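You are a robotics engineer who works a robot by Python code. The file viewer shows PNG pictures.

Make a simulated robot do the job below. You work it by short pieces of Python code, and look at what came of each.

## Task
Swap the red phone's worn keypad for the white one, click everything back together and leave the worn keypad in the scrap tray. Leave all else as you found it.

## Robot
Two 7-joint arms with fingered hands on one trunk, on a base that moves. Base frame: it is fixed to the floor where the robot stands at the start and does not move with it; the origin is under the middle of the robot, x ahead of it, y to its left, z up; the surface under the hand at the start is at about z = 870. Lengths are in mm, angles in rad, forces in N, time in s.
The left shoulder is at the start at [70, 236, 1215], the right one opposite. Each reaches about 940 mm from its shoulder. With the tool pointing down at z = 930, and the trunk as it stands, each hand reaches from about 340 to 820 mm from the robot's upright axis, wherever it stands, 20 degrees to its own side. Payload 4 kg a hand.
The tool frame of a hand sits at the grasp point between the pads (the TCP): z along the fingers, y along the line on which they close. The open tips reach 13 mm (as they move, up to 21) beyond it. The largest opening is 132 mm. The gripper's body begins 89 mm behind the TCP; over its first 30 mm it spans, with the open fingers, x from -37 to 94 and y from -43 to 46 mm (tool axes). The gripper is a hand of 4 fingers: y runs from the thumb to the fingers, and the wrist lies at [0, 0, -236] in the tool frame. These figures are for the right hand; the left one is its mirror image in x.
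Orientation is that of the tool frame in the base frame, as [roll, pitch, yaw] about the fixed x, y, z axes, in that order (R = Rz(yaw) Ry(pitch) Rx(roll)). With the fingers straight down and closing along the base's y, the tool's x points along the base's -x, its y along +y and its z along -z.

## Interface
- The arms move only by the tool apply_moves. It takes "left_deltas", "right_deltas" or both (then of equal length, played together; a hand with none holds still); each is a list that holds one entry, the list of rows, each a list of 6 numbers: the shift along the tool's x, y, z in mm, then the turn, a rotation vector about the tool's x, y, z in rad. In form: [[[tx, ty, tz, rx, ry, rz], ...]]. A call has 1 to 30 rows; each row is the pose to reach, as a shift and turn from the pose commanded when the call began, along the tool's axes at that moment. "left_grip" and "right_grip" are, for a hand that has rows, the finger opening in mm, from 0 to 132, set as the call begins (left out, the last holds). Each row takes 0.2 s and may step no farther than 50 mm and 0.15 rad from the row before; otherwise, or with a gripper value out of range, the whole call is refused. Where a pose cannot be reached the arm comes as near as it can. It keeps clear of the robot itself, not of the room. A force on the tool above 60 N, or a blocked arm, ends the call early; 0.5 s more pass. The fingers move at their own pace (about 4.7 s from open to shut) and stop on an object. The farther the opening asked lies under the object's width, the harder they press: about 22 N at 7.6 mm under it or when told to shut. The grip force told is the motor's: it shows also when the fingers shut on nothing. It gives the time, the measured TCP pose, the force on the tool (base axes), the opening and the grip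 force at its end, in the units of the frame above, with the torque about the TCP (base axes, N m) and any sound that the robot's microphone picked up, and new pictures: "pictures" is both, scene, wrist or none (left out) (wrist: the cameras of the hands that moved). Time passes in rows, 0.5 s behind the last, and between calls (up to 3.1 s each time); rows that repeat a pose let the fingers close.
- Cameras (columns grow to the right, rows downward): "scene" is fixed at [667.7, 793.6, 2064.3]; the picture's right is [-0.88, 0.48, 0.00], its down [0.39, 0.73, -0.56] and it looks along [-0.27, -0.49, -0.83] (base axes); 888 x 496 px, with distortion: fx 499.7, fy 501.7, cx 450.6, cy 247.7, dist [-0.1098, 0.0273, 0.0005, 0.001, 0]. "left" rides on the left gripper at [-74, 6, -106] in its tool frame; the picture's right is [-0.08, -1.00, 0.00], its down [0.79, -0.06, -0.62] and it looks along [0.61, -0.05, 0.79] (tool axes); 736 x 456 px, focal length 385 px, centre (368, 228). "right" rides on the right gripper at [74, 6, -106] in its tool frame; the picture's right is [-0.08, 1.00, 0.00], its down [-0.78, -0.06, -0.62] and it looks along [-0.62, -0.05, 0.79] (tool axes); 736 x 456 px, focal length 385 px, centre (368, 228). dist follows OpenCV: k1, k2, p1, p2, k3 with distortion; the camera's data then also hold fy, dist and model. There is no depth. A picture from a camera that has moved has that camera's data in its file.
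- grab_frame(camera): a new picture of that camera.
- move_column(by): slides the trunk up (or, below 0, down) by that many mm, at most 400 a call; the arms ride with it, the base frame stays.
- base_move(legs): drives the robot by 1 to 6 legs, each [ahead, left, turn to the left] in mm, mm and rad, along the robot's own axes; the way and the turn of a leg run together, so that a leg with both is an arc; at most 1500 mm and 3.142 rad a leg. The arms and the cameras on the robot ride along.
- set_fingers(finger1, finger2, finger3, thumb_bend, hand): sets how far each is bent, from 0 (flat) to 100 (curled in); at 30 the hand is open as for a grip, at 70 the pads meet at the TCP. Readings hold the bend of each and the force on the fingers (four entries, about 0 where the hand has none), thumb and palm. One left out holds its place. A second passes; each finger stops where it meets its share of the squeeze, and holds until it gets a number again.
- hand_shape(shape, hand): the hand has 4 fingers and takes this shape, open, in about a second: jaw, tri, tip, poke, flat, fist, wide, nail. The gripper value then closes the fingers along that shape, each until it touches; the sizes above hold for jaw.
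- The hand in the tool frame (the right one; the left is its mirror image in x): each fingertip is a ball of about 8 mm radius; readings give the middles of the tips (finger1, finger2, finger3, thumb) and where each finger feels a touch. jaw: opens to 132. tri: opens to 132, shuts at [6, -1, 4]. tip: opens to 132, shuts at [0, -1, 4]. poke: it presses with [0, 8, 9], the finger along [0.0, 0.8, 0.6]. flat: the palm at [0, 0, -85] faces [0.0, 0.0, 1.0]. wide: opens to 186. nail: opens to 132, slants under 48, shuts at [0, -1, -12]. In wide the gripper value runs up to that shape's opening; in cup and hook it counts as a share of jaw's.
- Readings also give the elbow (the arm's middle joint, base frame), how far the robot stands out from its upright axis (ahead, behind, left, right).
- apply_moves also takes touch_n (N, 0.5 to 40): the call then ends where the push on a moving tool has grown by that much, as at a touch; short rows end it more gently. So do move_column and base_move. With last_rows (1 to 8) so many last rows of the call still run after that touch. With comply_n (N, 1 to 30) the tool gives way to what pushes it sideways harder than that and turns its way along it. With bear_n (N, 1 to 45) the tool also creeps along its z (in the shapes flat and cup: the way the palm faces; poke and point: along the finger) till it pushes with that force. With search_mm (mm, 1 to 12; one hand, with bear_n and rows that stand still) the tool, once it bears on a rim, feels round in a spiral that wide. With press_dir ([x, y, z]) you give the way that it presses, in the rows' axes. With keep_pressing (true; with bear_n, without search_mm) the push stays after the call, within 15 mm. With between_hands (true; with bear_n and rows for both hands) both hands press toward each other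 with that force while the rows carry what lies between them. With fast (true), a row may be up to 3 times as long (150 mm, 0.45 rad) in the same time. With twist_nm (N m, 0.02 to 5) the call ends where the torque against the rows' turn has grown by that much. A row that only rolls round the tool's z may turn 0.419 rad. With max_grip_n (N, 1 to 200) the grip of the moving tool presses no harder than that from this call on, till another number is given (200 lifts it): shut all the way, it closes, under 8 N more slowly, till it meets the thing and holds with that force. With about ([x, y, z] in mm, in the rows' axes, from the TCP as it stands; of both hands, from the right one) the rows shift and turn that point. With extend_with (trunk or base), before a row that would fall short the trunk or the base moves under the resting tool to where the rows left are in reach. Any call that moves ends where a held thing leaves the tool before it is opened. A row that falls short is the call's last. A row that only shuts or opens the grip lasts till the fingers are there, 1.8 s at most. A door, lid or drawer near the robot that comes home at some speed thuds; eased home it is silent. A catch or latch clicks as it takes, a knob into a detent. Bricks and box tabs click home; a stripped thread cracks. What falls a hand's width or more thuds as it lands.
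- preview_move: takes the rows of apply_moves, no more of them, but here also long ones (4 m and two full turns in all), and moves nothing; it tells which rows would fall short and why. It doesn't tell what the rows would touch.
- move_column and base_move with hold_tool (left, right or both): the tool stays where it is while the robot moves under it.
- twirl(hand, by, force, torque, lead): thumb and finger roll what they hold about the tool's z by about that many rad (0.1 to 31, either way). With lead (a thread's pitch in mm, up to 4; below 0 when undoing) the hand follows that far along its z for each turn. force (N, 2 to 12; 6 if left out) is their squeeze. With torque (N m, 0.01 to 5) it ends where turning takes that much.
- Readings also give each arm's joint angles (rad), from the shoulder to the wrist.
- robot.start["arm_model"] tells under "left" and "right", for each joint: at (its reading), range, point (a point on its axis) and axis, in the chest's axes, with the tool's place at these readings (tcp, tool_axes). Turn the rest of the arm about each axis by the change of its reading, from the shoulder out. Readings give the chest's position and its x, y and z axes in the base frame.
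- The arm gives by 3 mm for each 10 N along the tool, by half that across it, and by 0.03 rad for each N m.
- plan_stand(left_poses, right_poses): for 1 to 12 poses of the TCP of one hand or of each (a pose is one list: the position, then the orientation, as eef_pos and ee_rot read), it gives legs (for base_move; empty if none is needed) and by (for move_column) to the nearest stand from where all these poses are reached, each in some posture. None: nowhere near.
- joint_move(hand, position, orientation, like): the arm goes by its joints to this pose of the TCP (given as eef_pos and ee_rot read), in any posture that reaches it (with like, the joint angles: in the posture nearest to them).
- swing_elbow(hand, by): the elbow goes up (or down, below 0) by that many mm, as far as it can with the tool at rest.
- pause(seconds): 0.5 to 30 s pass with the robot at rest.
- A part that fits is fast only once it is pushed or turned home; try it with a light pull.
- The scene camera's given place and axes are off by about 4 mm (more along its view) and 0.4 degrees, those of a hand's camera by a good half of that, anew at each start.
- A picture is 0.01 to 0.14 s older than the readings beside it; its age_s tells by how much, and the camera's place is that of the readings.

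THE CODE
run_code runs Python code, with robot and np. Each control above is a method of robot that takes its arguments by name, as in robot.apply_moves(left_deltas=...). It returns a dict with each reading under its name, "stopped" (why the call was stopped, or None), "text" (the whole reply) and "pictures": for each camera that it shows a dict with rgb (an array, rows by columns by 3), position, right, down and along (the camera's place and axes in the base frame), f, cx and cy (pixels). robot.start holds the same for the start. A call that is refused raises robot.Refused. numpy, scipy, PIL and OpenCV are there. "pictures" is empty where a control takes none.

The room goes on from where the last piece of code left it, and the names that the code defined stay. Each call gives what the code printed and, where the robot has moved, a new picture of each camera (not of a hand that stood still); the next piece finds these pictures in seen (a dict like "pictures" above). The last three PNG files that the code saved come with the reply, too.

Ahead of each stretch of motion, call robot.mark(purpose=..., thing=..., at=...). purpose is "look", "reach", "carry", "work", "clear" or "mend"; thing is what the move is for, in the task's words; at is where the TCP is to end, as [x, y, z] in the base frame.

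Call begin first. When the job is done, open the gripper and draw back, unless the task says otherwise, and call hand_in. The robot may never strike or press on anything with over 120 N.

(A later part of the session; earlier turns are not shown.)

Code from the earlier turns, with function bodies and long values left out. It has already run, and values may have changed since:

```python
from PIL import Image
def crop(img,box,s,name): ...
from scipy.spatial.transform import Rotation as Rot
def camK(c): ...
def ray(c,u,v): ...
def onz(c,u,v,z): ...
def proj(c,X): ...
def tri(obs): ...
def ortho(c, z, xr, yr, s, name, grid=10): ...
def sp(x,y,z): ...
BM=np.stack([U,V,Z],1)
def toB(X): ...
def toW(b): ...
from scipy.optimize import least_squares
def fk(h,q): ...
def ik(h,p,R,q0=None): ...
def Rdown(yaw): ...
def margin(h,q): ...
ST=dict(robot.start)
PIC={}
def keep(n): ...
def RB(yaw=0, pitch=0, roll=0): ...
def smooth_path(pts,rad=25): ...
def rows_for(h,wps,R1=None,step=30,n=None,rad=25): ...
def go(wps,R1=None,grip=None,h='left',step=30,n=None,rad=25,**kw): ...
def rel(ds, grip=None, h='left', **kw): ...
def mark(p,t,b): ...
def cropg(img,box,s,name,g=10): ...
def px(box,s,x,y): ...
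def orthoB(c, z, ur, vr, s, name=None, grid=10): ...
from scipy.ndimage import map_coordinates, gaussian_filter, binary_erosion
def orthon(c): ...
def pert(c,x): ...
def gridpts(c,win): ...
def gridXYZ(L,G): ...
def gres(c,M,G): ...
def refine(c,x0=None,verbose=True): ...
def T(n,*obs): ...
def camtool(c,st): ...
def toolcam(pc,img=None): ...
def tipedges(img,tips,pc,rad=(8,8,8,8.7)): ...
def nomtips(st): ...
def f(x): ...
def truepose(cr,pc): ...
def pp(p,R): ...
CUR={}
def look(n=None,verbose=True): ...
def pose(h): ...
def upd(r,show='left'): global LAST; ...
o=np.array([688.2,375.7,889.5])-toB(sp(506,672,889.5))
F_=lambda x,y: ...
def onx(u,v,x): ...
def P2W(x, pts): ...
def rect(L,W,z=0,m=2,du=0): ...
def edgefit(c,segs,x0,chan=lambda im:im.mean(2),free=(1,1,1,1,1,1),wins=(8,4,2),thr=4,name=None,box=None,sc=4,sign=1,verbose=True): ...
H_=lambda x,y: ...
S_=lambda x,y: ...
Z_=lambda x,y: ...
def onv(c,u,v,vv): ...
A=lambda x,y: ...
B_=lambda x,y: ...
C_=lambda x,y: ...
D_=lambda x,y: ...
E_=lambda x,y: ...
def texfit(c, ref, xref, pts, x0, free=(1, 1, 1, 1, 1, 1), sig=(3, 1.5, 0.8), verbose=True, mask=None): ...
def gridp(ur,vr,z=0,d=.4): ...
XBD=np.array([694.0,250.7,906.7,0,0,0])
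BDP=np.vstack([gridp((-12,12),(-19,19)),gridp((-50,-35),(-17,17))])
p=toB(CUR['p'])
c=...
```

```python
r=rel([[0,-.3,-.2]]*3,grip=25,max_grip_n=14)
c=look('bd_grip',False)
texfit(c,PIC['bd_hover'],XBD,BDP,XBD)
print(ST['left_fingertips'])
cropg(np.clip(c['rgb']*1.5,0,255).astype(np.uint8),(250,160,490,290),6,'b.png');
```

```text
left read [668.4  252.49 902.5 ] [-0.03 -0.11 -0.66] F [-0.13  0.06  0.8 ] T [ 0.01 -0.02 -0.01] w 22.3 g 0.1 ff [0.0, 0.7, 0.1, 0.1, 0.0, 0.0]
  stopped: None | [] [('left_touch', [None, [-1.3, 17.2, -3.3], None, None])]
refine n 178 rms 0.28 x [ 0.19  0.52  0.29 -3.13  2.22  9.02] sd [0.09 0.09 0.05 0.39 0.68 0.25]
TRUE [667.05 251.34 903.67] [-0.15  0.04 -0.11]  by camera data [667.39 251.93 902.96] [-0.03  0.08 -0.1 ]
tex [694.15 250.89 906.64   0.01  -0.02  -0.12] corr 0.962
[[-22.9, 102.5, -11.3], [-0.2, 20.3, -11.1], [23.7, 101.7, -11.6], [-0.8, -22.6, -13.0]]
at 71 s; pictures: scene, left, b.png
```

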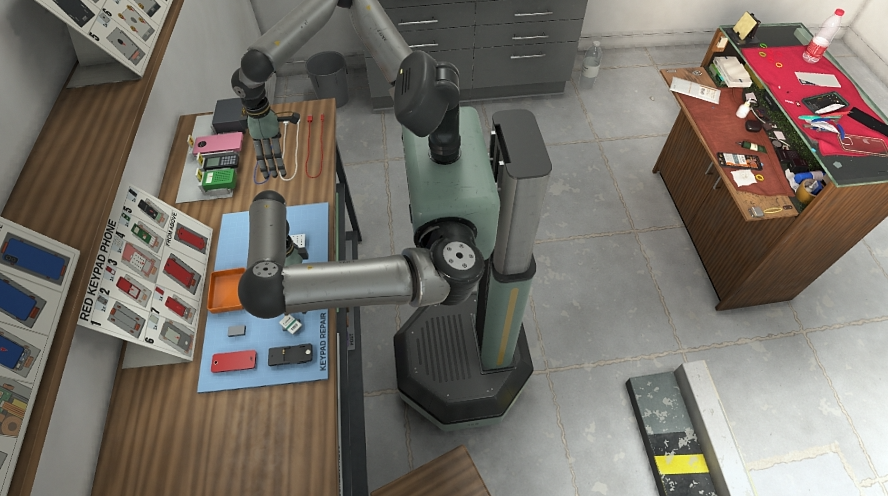

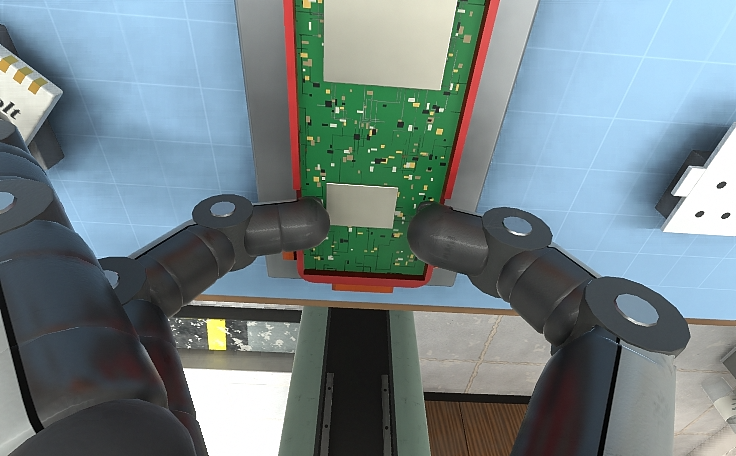

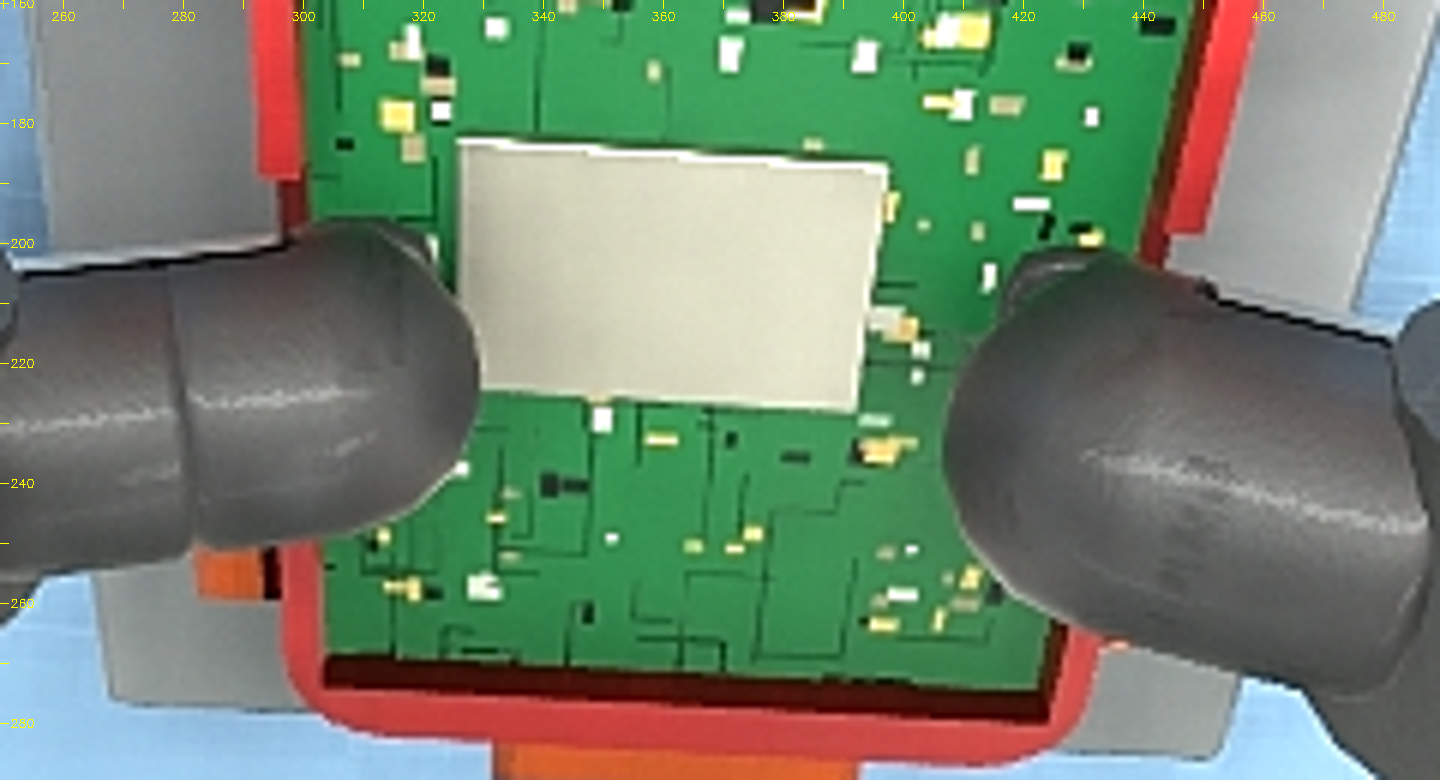

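```python
mark('mend',"red phone's circuit board",[667.3,251,902.5])
r=rel([[0,0,0]]*2+[[0,-.1,-.9,.55,0,0]],grip=40)
c=look('bd_pre',False)
texfit(c,PIC['bd_hover'],XBD,BDP,XBD)
print(ST['left_fingertips'])
cropg(np.clip(c['rgb']*1.5,0,255).astype(np.uint8),(250,160,490,290),6,'b.png');
```

```text
left read [666.59 252.76 900.7 ] [ 0.61 -0.63 -0.6 ] F [-0.16 -0.7   1.5 ] T [-0.07 -0.02 -0.01] w 40.9 g 0.0 ff [0.0, 0.0, 0.0, 0.0, 1.1, 0.0]
  stopped: None | [] [('left_touch', [None, None, None, [4.1, -22.7, -4.0]])]
refine n 160 rms 0.29 x [ 0.53  1.43  0.26 -5.22  2.59  6.65] sd [0.09 0.09 0.05 0.41 0.71 0.26]
TRUE [667.47 251.98 903.29] [ 0.26 -0.43 -0.14]  by camera data [667.51 251.71 902.58] [ 0.5  -0.41  0.  ]
tex [694.15 250.95 906.69  -0.04  -0.04  -0.06] corr 0.973
[[-22.9, 102.5, -11.3], [0.2, 28.9, -10.3], [23.7, 101.7, -11.6], [0.8, -29.7, -14.1]]
at 72 s; pictures: scene, left, b.png
```

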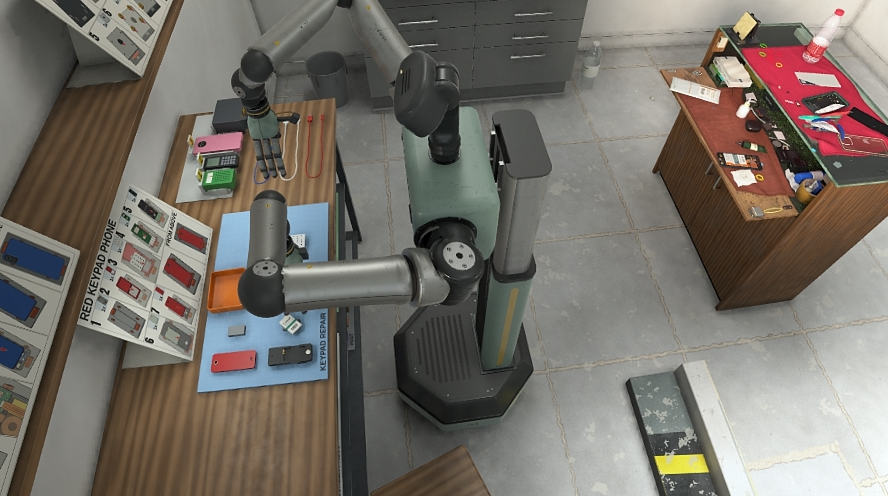

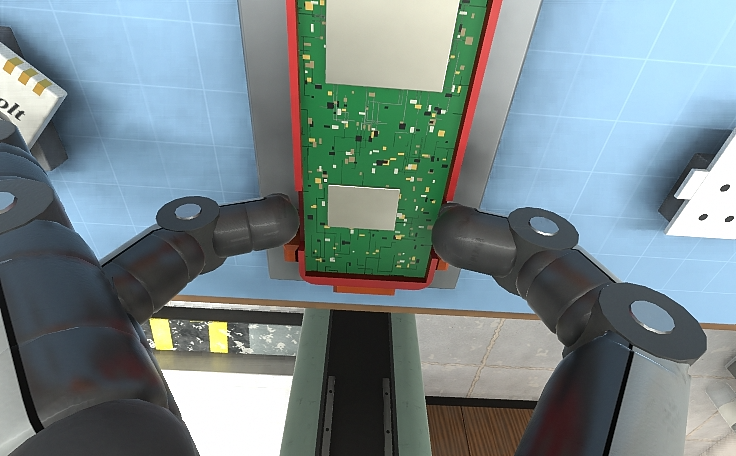

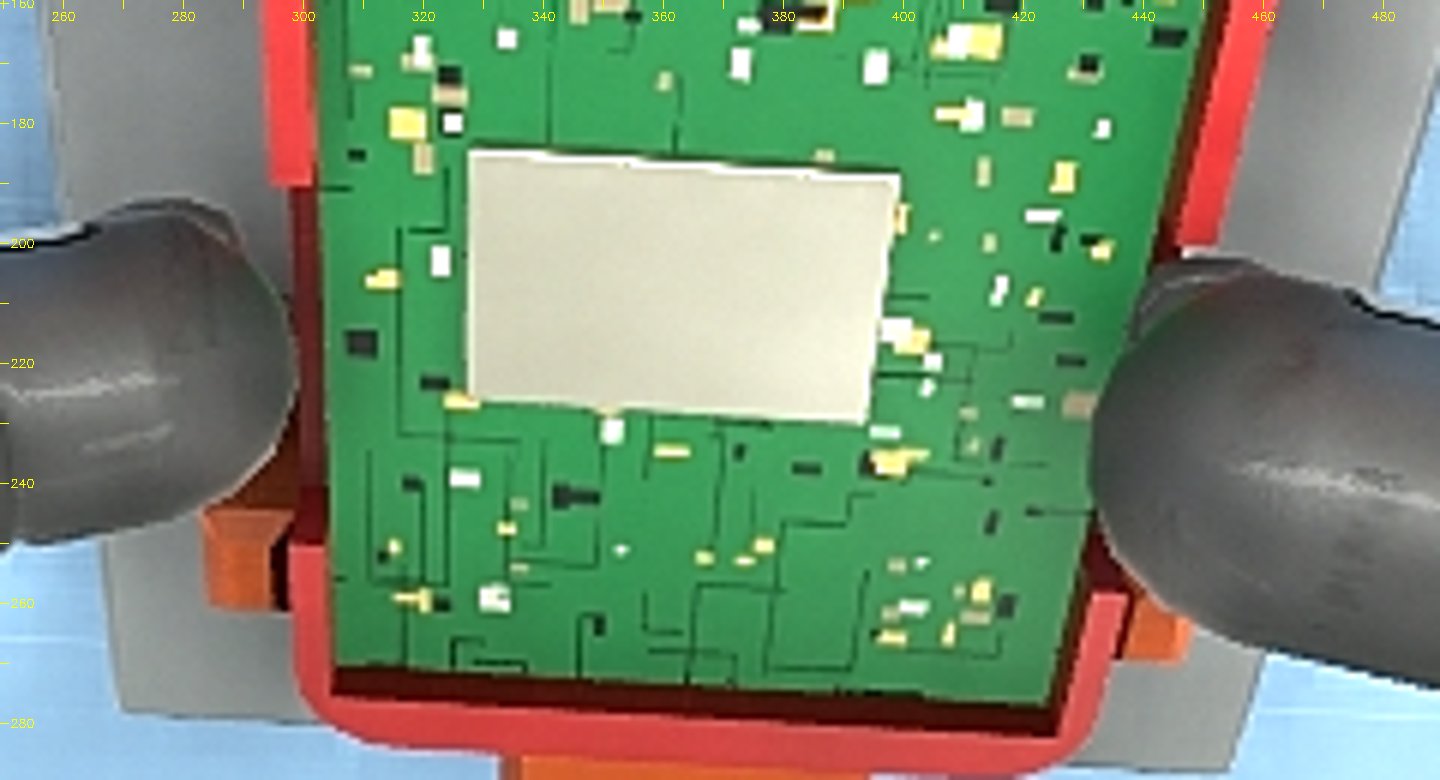

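```python
r=rel([[0,-1.0,0]],grip=44)
c=look('bd_pre',False)
texfit(c,PIC['bd_hover'],XBD,BDP,XBD)
print(ST['left_fingertips'])
cropg(np.clip(c['rgb']*1.5,0,255).astype(np.uint8),(250,160,490,290),6,'b.png');
```

```text
left read [668.38 251.41 901.8 ] [ 0.61 -0.63 -0.6 ] F [-0.14  0.37  0.1 ] T [-0.   -0.02  0.03] w 42.3 g 0.1 ff [0.0, 0.0, 0.0, 0.0, 0.1, 0.1]
  stopped: None | [] []
refine n 163 rms 0.29 x [ 0.49  1.14 -0.54 -1.28  1.21  8.84] sd [0.09 0.09 0.05 0.43 0.71 0.27]
TRUE [667.54 250.87 902.3 ] [ 0.33 -0.42 -0.12]  by camera data [667.47 250.64 902.51] [ 0.34 -0.32 -0.1 ]
tex [694.13 250.86 906.7   -0.03  -0.04   0.04] corr 0.973
[[-22.9, 102.5, -11.3], [-0.2, 30.0, -11.2], [23.7, 101.7, -11.6], [0.0, -32.6, -12.6]]
at 73 s; pictures: scene, b.png
```

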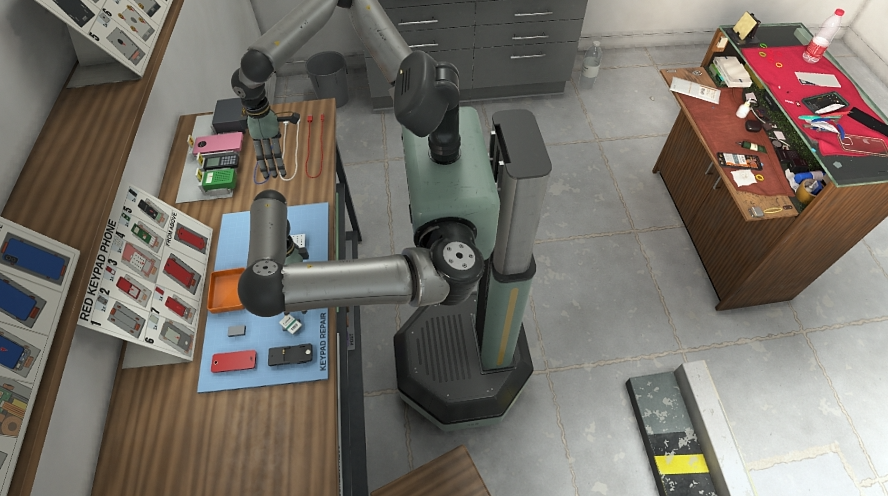

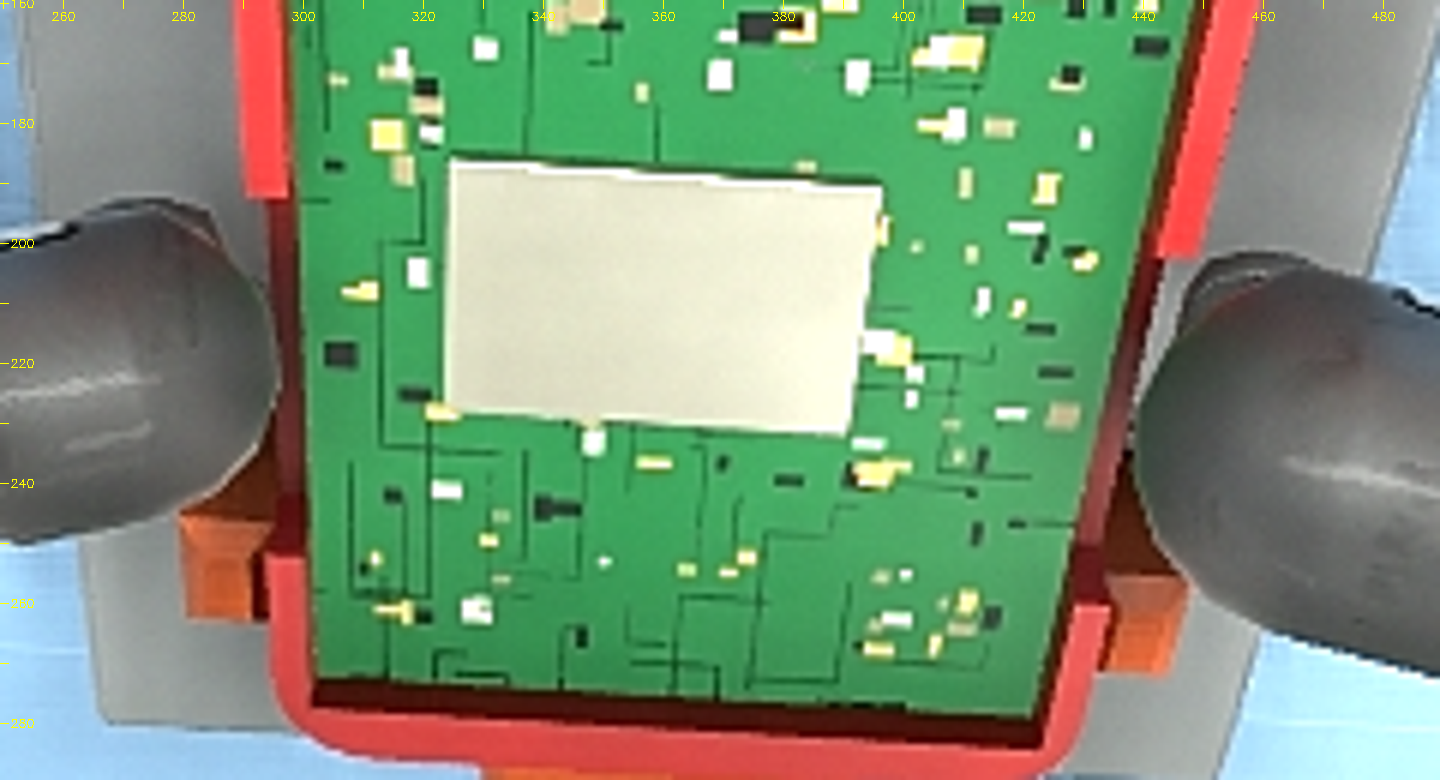

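```python
mark('reach',"red phone's circuit board",[667.5,250.9,902.5])
r=rel([[0,0,.25]]*4,grip=25,max_grip_n=7.5)
c=look('bd_grip',False)
texfit(c,PIC['bd_hover'],XBD,BDP,XBD)
print(ST['left_fingertips'])
cropg(np.clip(c['rgb']*1.5,0,255).astype(np.uint8),(250,160,490,290),6,'b.png');
```

```text
left read [668.4  251.09 901.9 ] [ 0.61 -0.63 -0.6 ] F [-0.26  0.97  1.  ] T [-0.    0.01 -0.02] w 35.7 g 7.5 ff [0.0, 6.4, 0.1, 0.0, 6.8, 0.0]
  stopped: None | [] [('left_touch', [None, [-1.3, 22.0, -3.1], None, [2.7, -21.9, -2.9]])]
refine n 146 rms 0.3 x [ 0.36  0.99 -0.33 -1.53  0.66  9.03] sd [0.13 0.13 0.06 0.66 0.94 0.34]
TRUE [667.56 250.35 902.58] [ 0.29 -0.44 -0.1 ]  by camera data [667.57 250.3  902.62] [ 0.32 -0.32 -0.09]
tex [694.05 250.87 906.68  -0.03  -0.24  -0.09] corr 0.952
[[-23.1, 87.1, 0.0], [-0.3, 26.1, -11.3], [22.3, 88.1, -0.8], [0.1, -28.5, -11.9]]
at 75 s; pictures: scene, left, b.png
```

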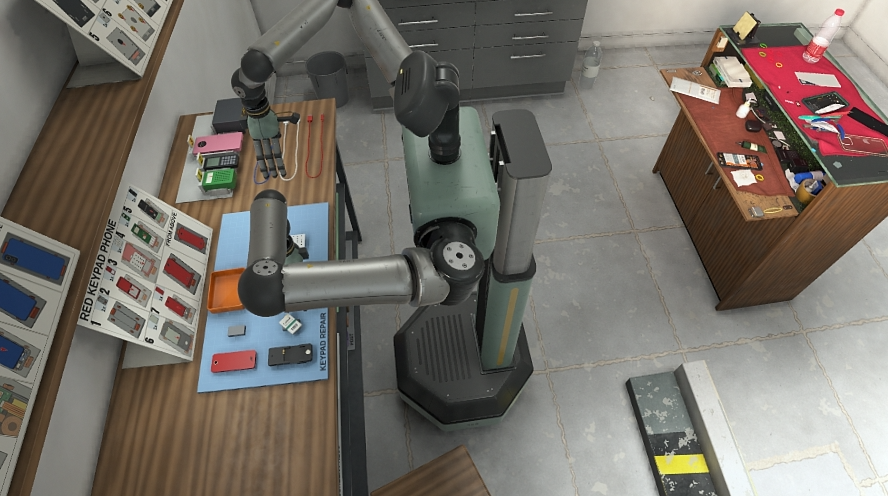

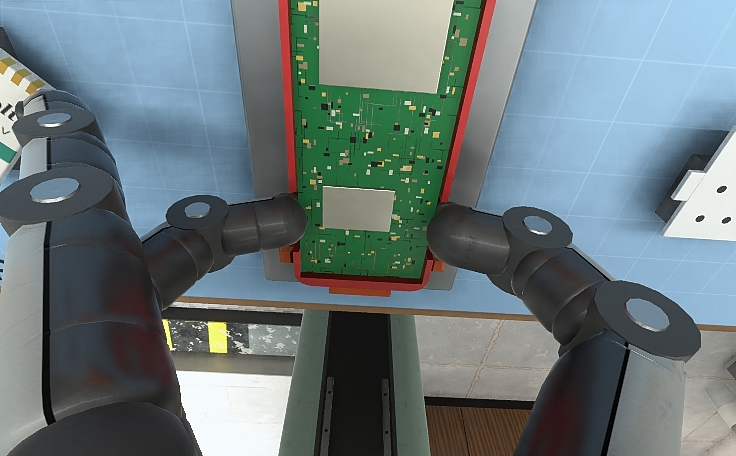

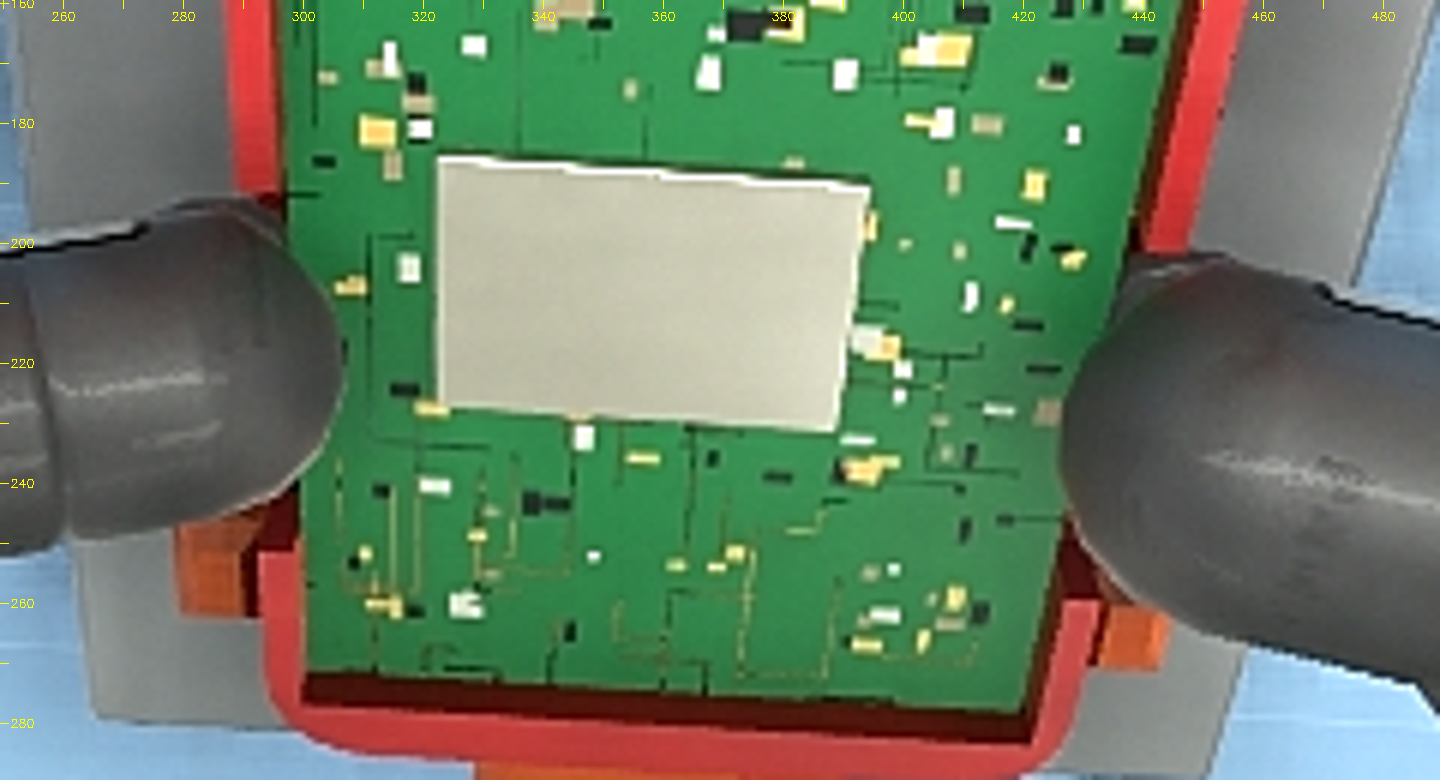

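```python
mark('work',"red phone's circuit board",[667.5,250.7,911])
r=rel([[0,0.3,z] for z in (.7,1.5,2.5,4,6,8)],max_grip_n=11)
c=look('bd_pull',False)
x=XBD.copy();x[2]+=toB(CUR['p'])[2]-902.6
texfit(c,PIC['bd_hover'],XBD,BDP,x,sig=(5,3,1.5,.8))
print(ST['left_fingertips'])
cropg(np.clip(c['rgb']*1.5,0,255).astype(np.uint8),(250,160,490,290),6,'b.png');
```

```text
left read [668.3  251.91 907.2 ] [ 0.61 -0.63 -0.6 ] F [-1.41 -1.07 -0.5 ] T [0.01 0.   0.  ] w 35.0 g 11.5 ff [0.0, 9.4, 0.1, 0.0, 9.3, 0.0]
  stopped: None | [] [('left_touch', [None, [-1.3, 21.9, -3.6], None, [0.7, -21.4, -3.2]])]
refine n 163 rms 0.28 x [ 1.34  0.22 -0.43 -0.23  2.93  9.72] sd [0.11 0.11 0.05 0.52 0.79 0.28]
TRUE [667.79 250.44 909.48] [ 0.34 -0.36 -0.13]  by camera data [667.05 251.08 909.46] [ 0.29 -0.36 -0.16]
tex [694.27 250.68 913.06   0.58   0.31  -0.13] corr 0.973
[[-23.2, 88.3, -0.5], [-0.3, 26.1, -11.3], [23.1, 78.6, 3.6], [0.1, -28.5, -11.9]]
at 76 s; pictures: scene, left, b.png
```

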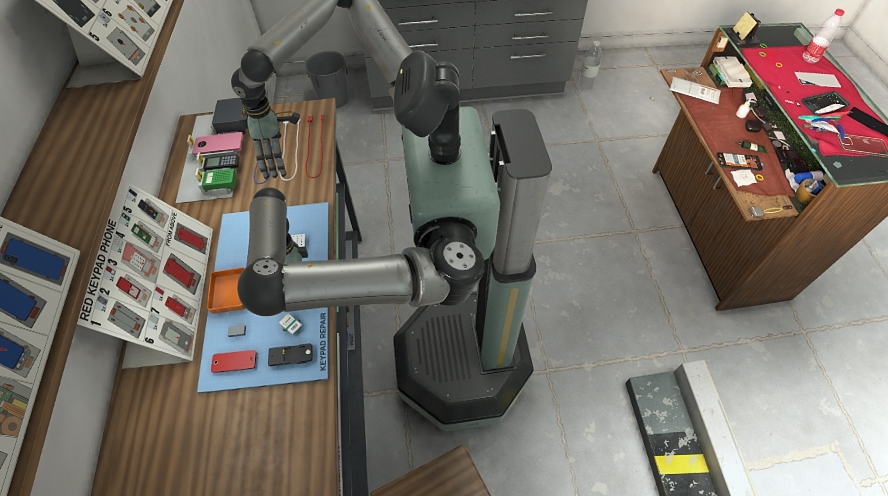

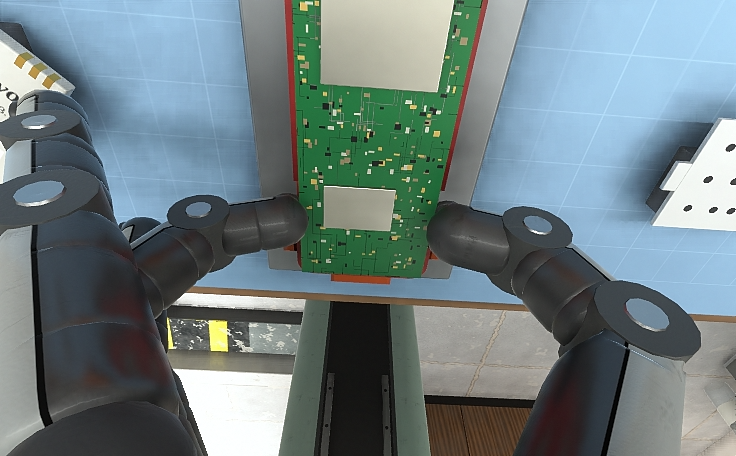

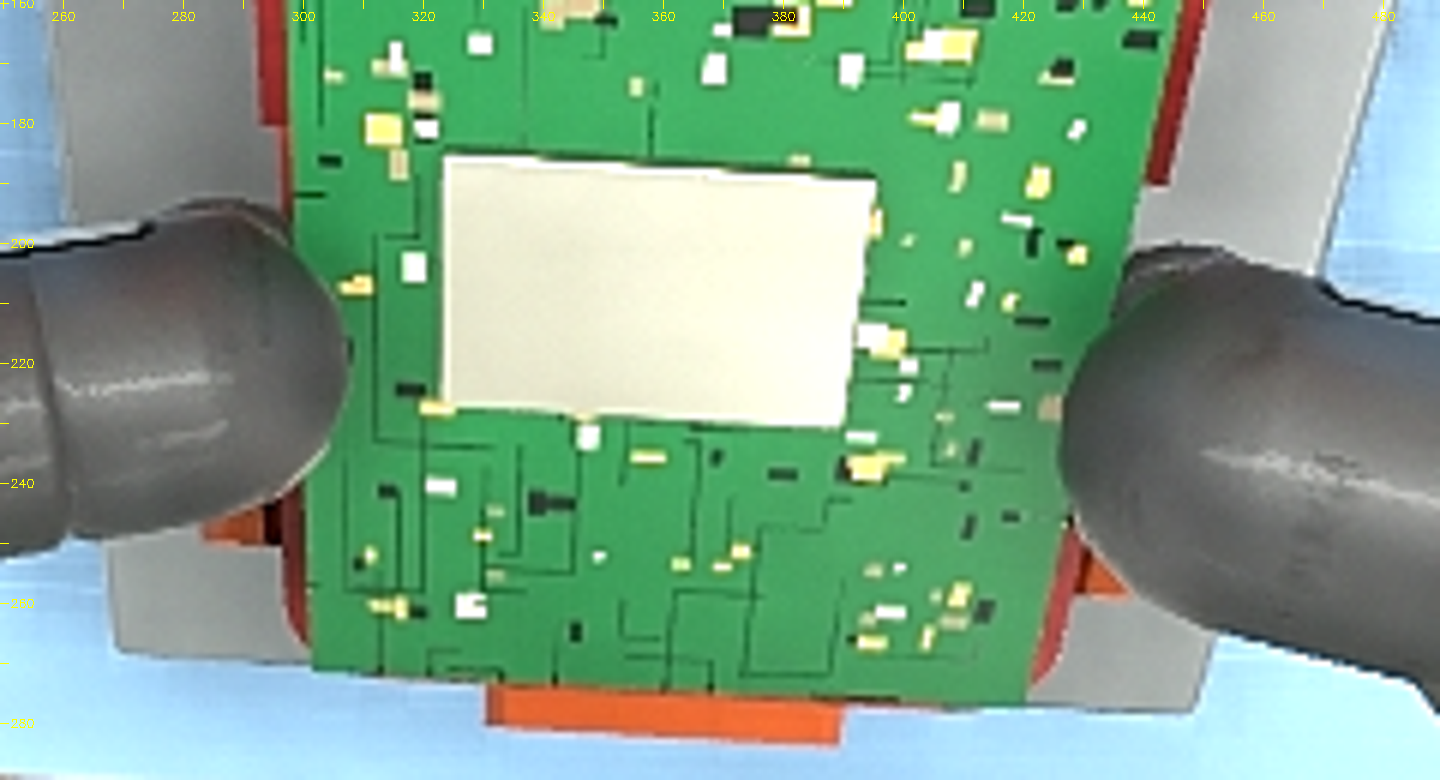

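```python
def inhand(c,x):
    p,R=c['tp'];Rp=BM@Rot.from_euler('xyz',np.radians(x[3:])).as_matrix()
    return R.T@(toW(x[:3])-p),R.T@Rp
def predict(c,ih):
    p,R=c['tp'];return np.r_[toB(p+R@ih[0]),np.degrees(Rot.from_matrix(BM.T@R@ih[1]).as_euler('xyz'))]
x=texfit(c,PIC['bd_hover'],XBD,BDP,[694.27,250.68,913.06,.58,.31,-.13]);IH=inhand(c,x);print(IH[0])
mark('carry',"red phone's circuit board",[833,350,888])
r=go([[667.8,250.4,926],[700,308,932]],RB(0,0,.3),step=22,rad=14)
c=look('bd_way',False)
print(predict(c,IH));x=texfit(c,PIC['bd_hover'],XBD,BDP,predict(c,IH))
cropg(c['rgb'],(400,0,700,280),4,'b.png');
```

```text
tex [694.27 250.68 913.06   0.58   0.31  -0.13] corr 0.973
[-26.52   0.31  -3.41]
left read [700.82 307.76 931.  ] [ 0.49  0.   -0.31] F [ 0.35 -0.08 -0.8 ] T [0.03 0.04 0.01] w 35.0 g 11.1 ff [0.1, 9.3, 0.1, 0.0, 9.2, 0.1]
  stopped: None | [] [('left_touch', [None, [-0.7, 22.0, -2.9], None, [0.7, -22.3, -2.2]])]
refine n 180 rms 0.23 x [ 0.85  1.96  0.94 -1.41  0.53  0.64] sd [0.1  0.1  0.05 0.41 0.6  0.2 ]
TRUE [700.89 308.14 932.75] [ 0.38  0.11 -0.16]  by camera data [700.44 306.48 931.53] [0.41 0.25 0.33]
[727.42 308.35 936.11   0.63   0.79  -0.16]
tex [727.42 308.35 936.09   0.65   0.82  -0.17] corr 0.97
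at 78 s; pictures: scene, left, b.png
```

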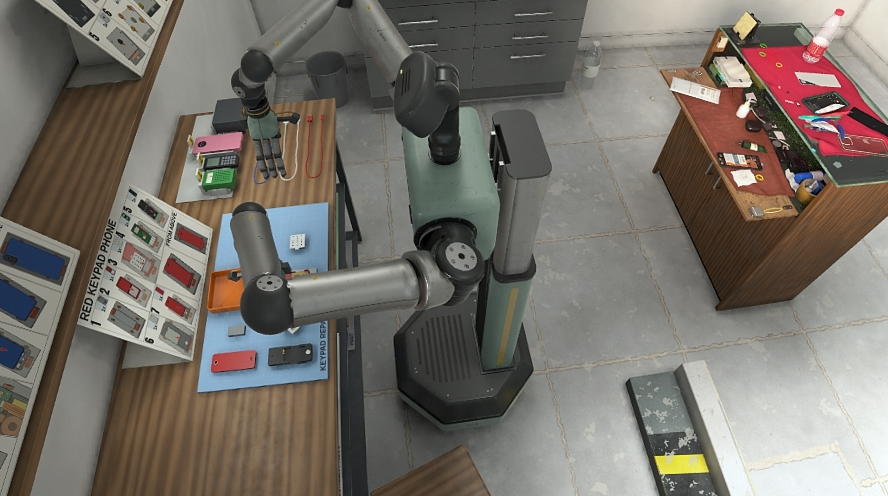

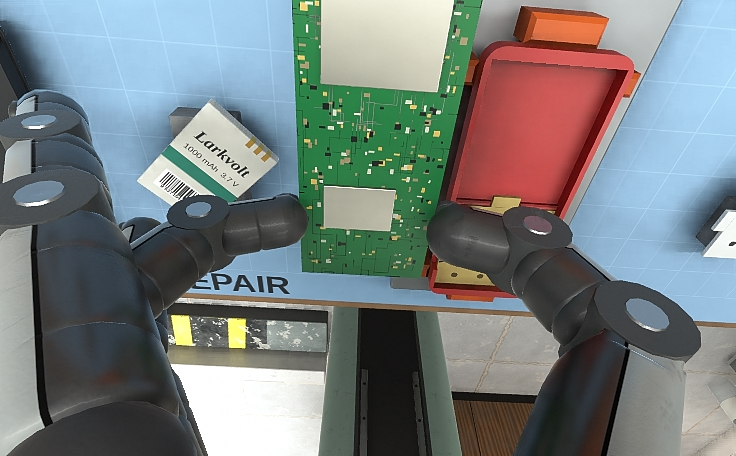

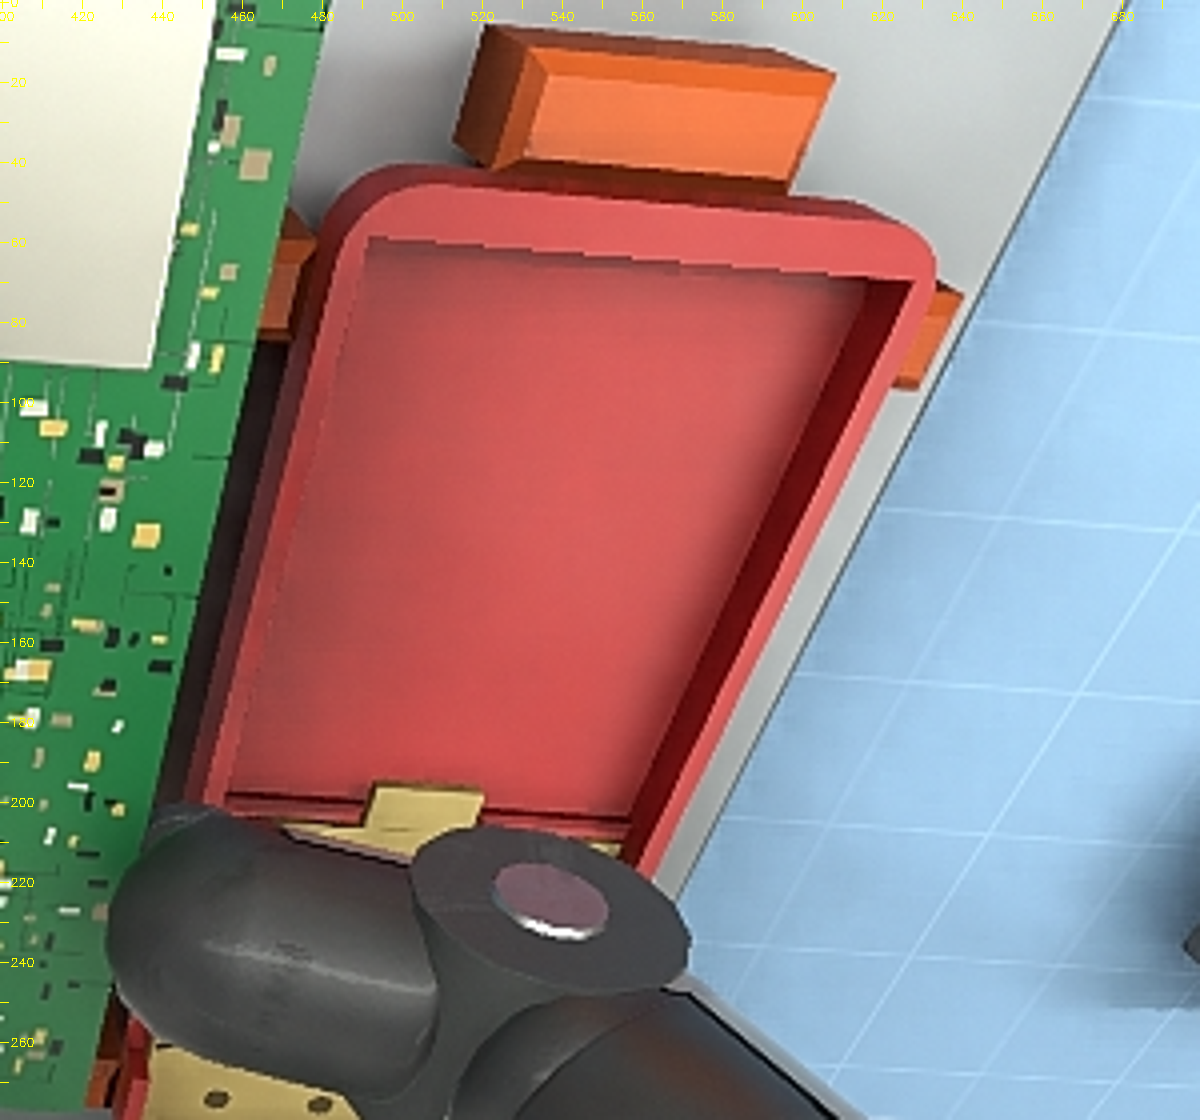

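```python
r=go([[790,345,938],[833,347,930],[833,346,908]],RB(90,-.5,1.0),step=25,n=18,rad=20)
c=look('bd_r3',False)
print(predict(c,IH));x=texfit(c,PIC['bd_hover'],XBD,BDP,predict(c,IH))
print(ST['left_fingertips'])
```

```text
left read [832.52 346.   907.6 ] [ 0.89 -0.86 90.05] F [-0.9   0.41 -0.3 ] T [ 0.   -0.01 -0.02] w 35.0 g 11.0 ff [0.1, 9.4, 0.0, 0.1, 9.2, 0.0]
  stopped: None | [] [('left_touch', [None, [-0.4, 21.6, -2.1], None, [1.6, -21.8, -2.7]])]
refine n 284 rms 0.26 x [-0.09  0.67  1.03 -1.78 -1.61  7.85] sd [0.1  0.03 0.05 0.22 0.61 0.15]
TRUE [834.01 345.09 909.56] [ 0.68 -0.71 90.49]  by camera data [834.33 345.41 908.  ] [ 0.94 -0.76 90.56]
[833.53 371.55 913.31   0.94  -0.04  90.49]
tex [833.54 371.52 913.17   0.96   0.18  90.46] corr 0.938
[[-23.2, 88.3, -0.5], [-0.3, 26.1, -11.3], [23.1, 78.6, 3.6], [0.1, -28.5, -11.9]]
at 82 s; pictures: scene, left
```

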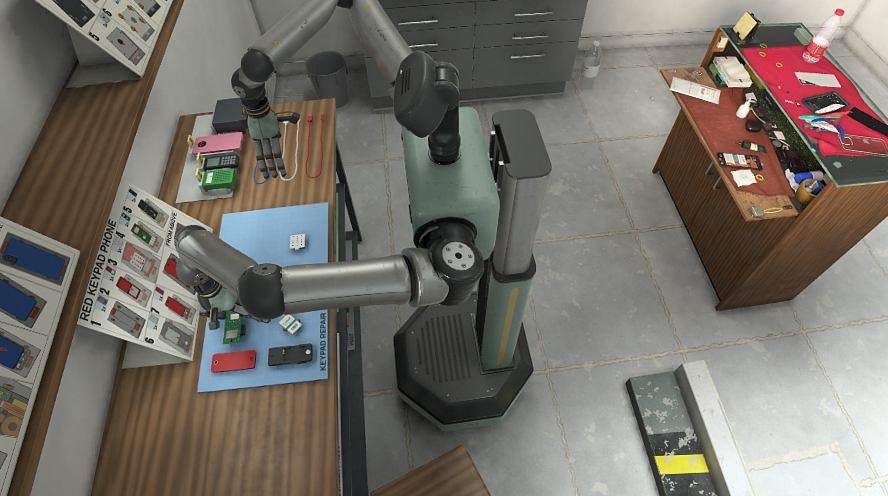

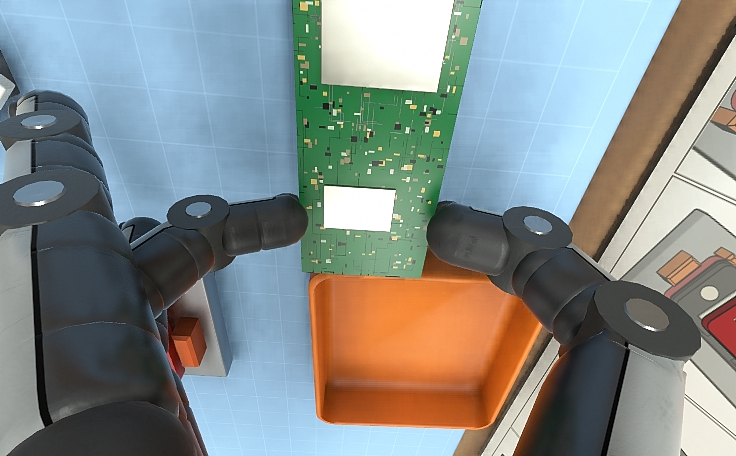

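```python
for z in (900,905,908,912): print(z,[toB(onz(c,*q,z)).round(1).tolist() for q in [(470,279),(309,290),(317,415),(400,427),(495,420)]], (toB(sp(190,600,z))+o).round(1),(toB(sp(190,395,z))+o).round(1))
cropg(c['rgb'],(290,240,560,440),4,'b.png');
ok=toB(onz(c,470,279,908))[1]<314.5
print(ok)
if ok:
    r=rel([[-.8,0,-z] for z in (4,8,12,15,17,18.5,19.5,20.5,21.5,22.5,23.5)],touch_n=1.2)
    c=look('bd_down',False)
    print(predict(c,IH));x=texfit(c,PIC['bd_hover'],XBD,BDP,predict(c,IH),sig=(5,3,1.5,.8))
```

```text
900 [[879.6, 307.8, 900.0], [813.0, 294.7, 900.0], [817.0, 187.8, 900.0], [868.1, 178.6, 900.0], [923.3, 193.5, 900.0]] [857.7 318.  900. ] [872.2 187.6 900. ]
905 [[877.4, 312.6, 905.0], [813.7, 300.0, 905.0], [817.5, 197.8, 905.0], [866.4, 189.0, 905.0], [919.2, 203.2, 905.0]] [855.5 320.9 905. ] [869.9 191.1 905. ]
908 [[876.1, 315.5, 908.0], [814.1, 303.3, 908.0], [817.9, 203.8, 908.0], [865.4, 195.2, 908.0], [916.8, 209.1, 908.0]] [854.2 322.6 908. ] [868.6 193.1 908. ]
912 [[874.3, 319.3, 912.0], [814.7, 307.5, 912.0], [818.3, 211.8, 912.0], [864.0, 203.6, 912.0], [913.5, 216.9, 912.0]] [852.5 324.9 912. ] [866.8 195.8 912. ]
False
at 82 s; pictures: b.png
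```

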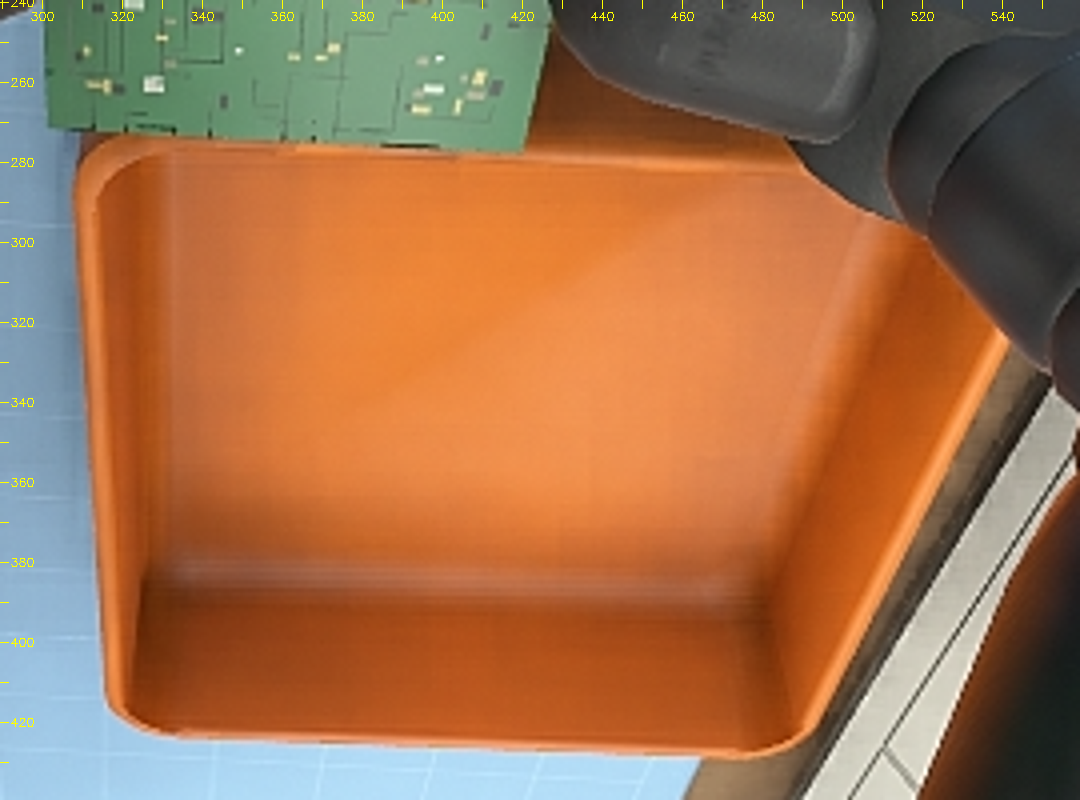

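```python
rim=[toB(onz(c,*q,907)) for q in [(325,274.5),(380,276),(422,277)]];print(rim)
if max(a[1] for a in rim)<315:
    r=rel([[-.8,1,-z] for z in (2,6,11,15,17,18.5,19.5,20.5,21.5,22.5,23.5)],touch_n=1.2)
    c=look('bd_down',False)
    print(predict(c,IH));x=texfit(c,PIC['bd_hover'],XBD,BDP,predict(c,IH),sig=(5,3,1.5,.8))
```

```text
[array([820.22, 311.45, 907.  ]), array([841.52, 312.72, 907.  ]), array([857.8 , 313.76, 907.  ])]
left read [832.92 346.9  887.3 ] [ 0.95 -0.86 90.05] F [-0.18 -0.93  0.1 ] T [-0.02  0.07  0.  ] w 35.0 g 10.8 ff [0.0, 9.3, 0.7, 0.0, 9.3, 0.0]
  stopped: stopped in row 11 (left hand): the force on the tool changed by as much as was asked; the commanded pose now lies on the row's line, as far along as the tool got | ["stopped in row 11 (left hand): the force on the tool changed by as much as was asked; the commanded pose now lies on the row's line, as far along as the tool got"] [('left_touch', [None, [-1.9, 21.4, -2.9], [22.9, 79.4, 10.8], [1.5, -21.8, -3.5]])]
refine n 173 rms 0.28 x [ 0.47  0.71  0.72 -1.5  -4.43  6.69] sd [0.12 0.04 0.04 0.29 0.79 0.24]
TRUE [834.11 346.92 889.59] [ 0.68 -0.68 90.51]  by camera data [833.66 347.18 888.35] [ 1.1  -0.71 90.65]
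[833.62 373.38 893.31   0.94  -0.01  90.51]
tex [833.65 373.3  893.52   0.85  -0.57  90.43] corr 0.939
at 84 s; pictures: scene, left
```

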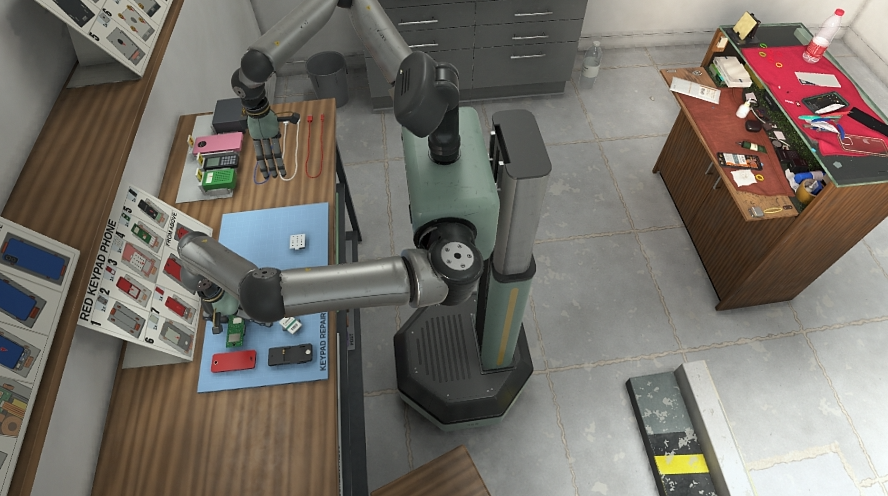

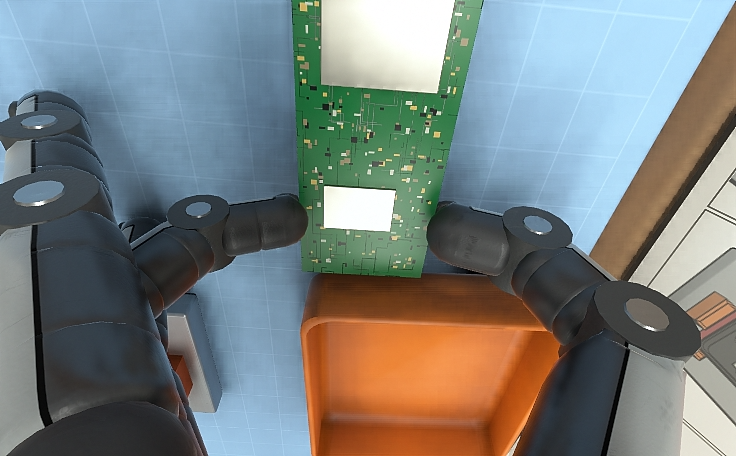

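```python
mark('clear',"red phone's circuit board",[834,347,889.6])
r=rel([[0,0,0]]*2,grip=44)
c=look('bd_rel',False)
XBR=texfit(c,PIC['bd_hover'],XBD,BDP,x,sig=(5,3,1.5,.8));print(ST['left_fingertips'])
```

```text
left read [831.16 345.91 887.3 ] [ 0.89 -0.86 90.05] F [-0.33  0.3  -0.7 ] T [-0.    0.01  0.01] w 42.1 g 0.0 ff [0.0, 0.0, 0.1, 0.0, 0.0, 0.1]
  stopped: None | [] []
refine n 187 rms 0.3 x [ 0.92  1.59  0.07 -1.64 -3.55  8.6 ] sd [0.14 0.04 0.05 0.34 0.95 0.26]
TRUE [833.61 346.6  889.81] [ 0.63 -0.7  90.49]  by camera data [832.65 345.98 889.22] [ 1.   -0.74 90.52]
tex [833.67 373.44 893.26  -0.15   0.04  90.5 ] corr 0.944
[[-23.2, 88.3, -0.5], [-0.6, 29.9, -10.6], [22.9, 79.0, 3.3], [0.4, -32.5, -11.8]]
at 86 s; pictures: scene, left
```

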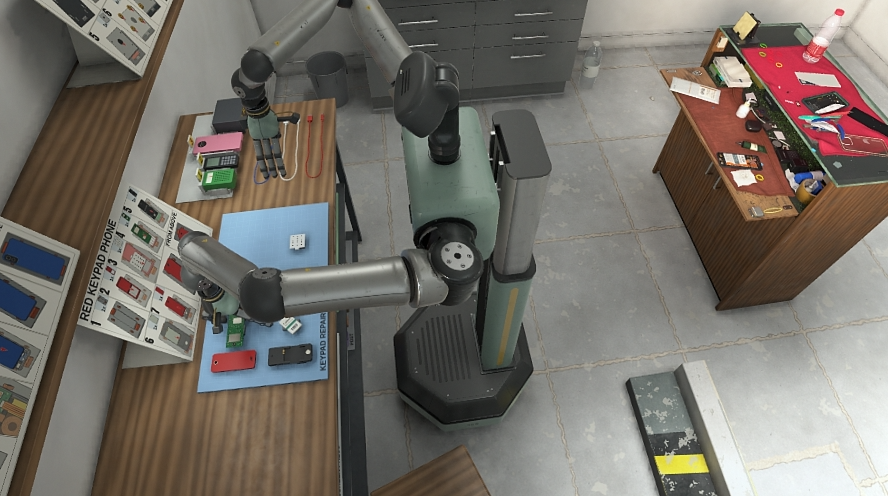

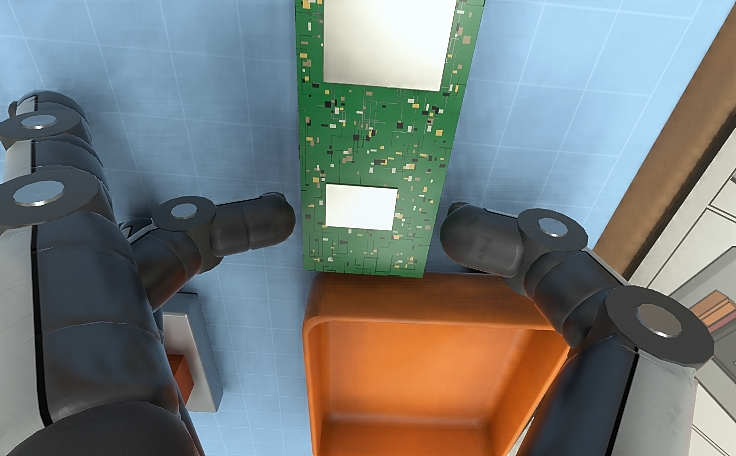

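```python
mark('reach',"worn keypad",[665,251,901])
r=go([[833.6,346.6,936],[665,251,936],[665,251,915]],RB(0,0,.3),step=30,n=18,rad=24)
c=look('kp_hover',False)
cropg(c['rgb'],(250,90,490,290),6,'b.png');
Image.fromarray(np.hstack([orthoB(k,905.5,(625,760),(215,285),8) for k in (PIC['bd_way'],c)])).save('a.png')
```

```text
left read [664.18 252.92 914.  ] [ 0.32  0.11 -0.66] F [-0.37 -1.   -0.4 ] T [ 0.   -0.01  0.  ] w 42.2 g 0.0 ff [0.0, 0.0, 0.0, 0.0, 0.1, 0.0]
  stopped: None | [] []
refine n 180 rms 0.25 x [-0.08 -0.03  1.62 -1.93  2.11  8.05] sd [0.1  0.09 0.05 0.4  0.69 0.23]
TRUE [663.37 252.6  915.72] [ 0.1   0.39 -0.07]  by camera data [663.98 253.54 913.7 ] [0.16 0.44 0.  ]
at 90 s; pictures: scene, left, b.png, a.png
```

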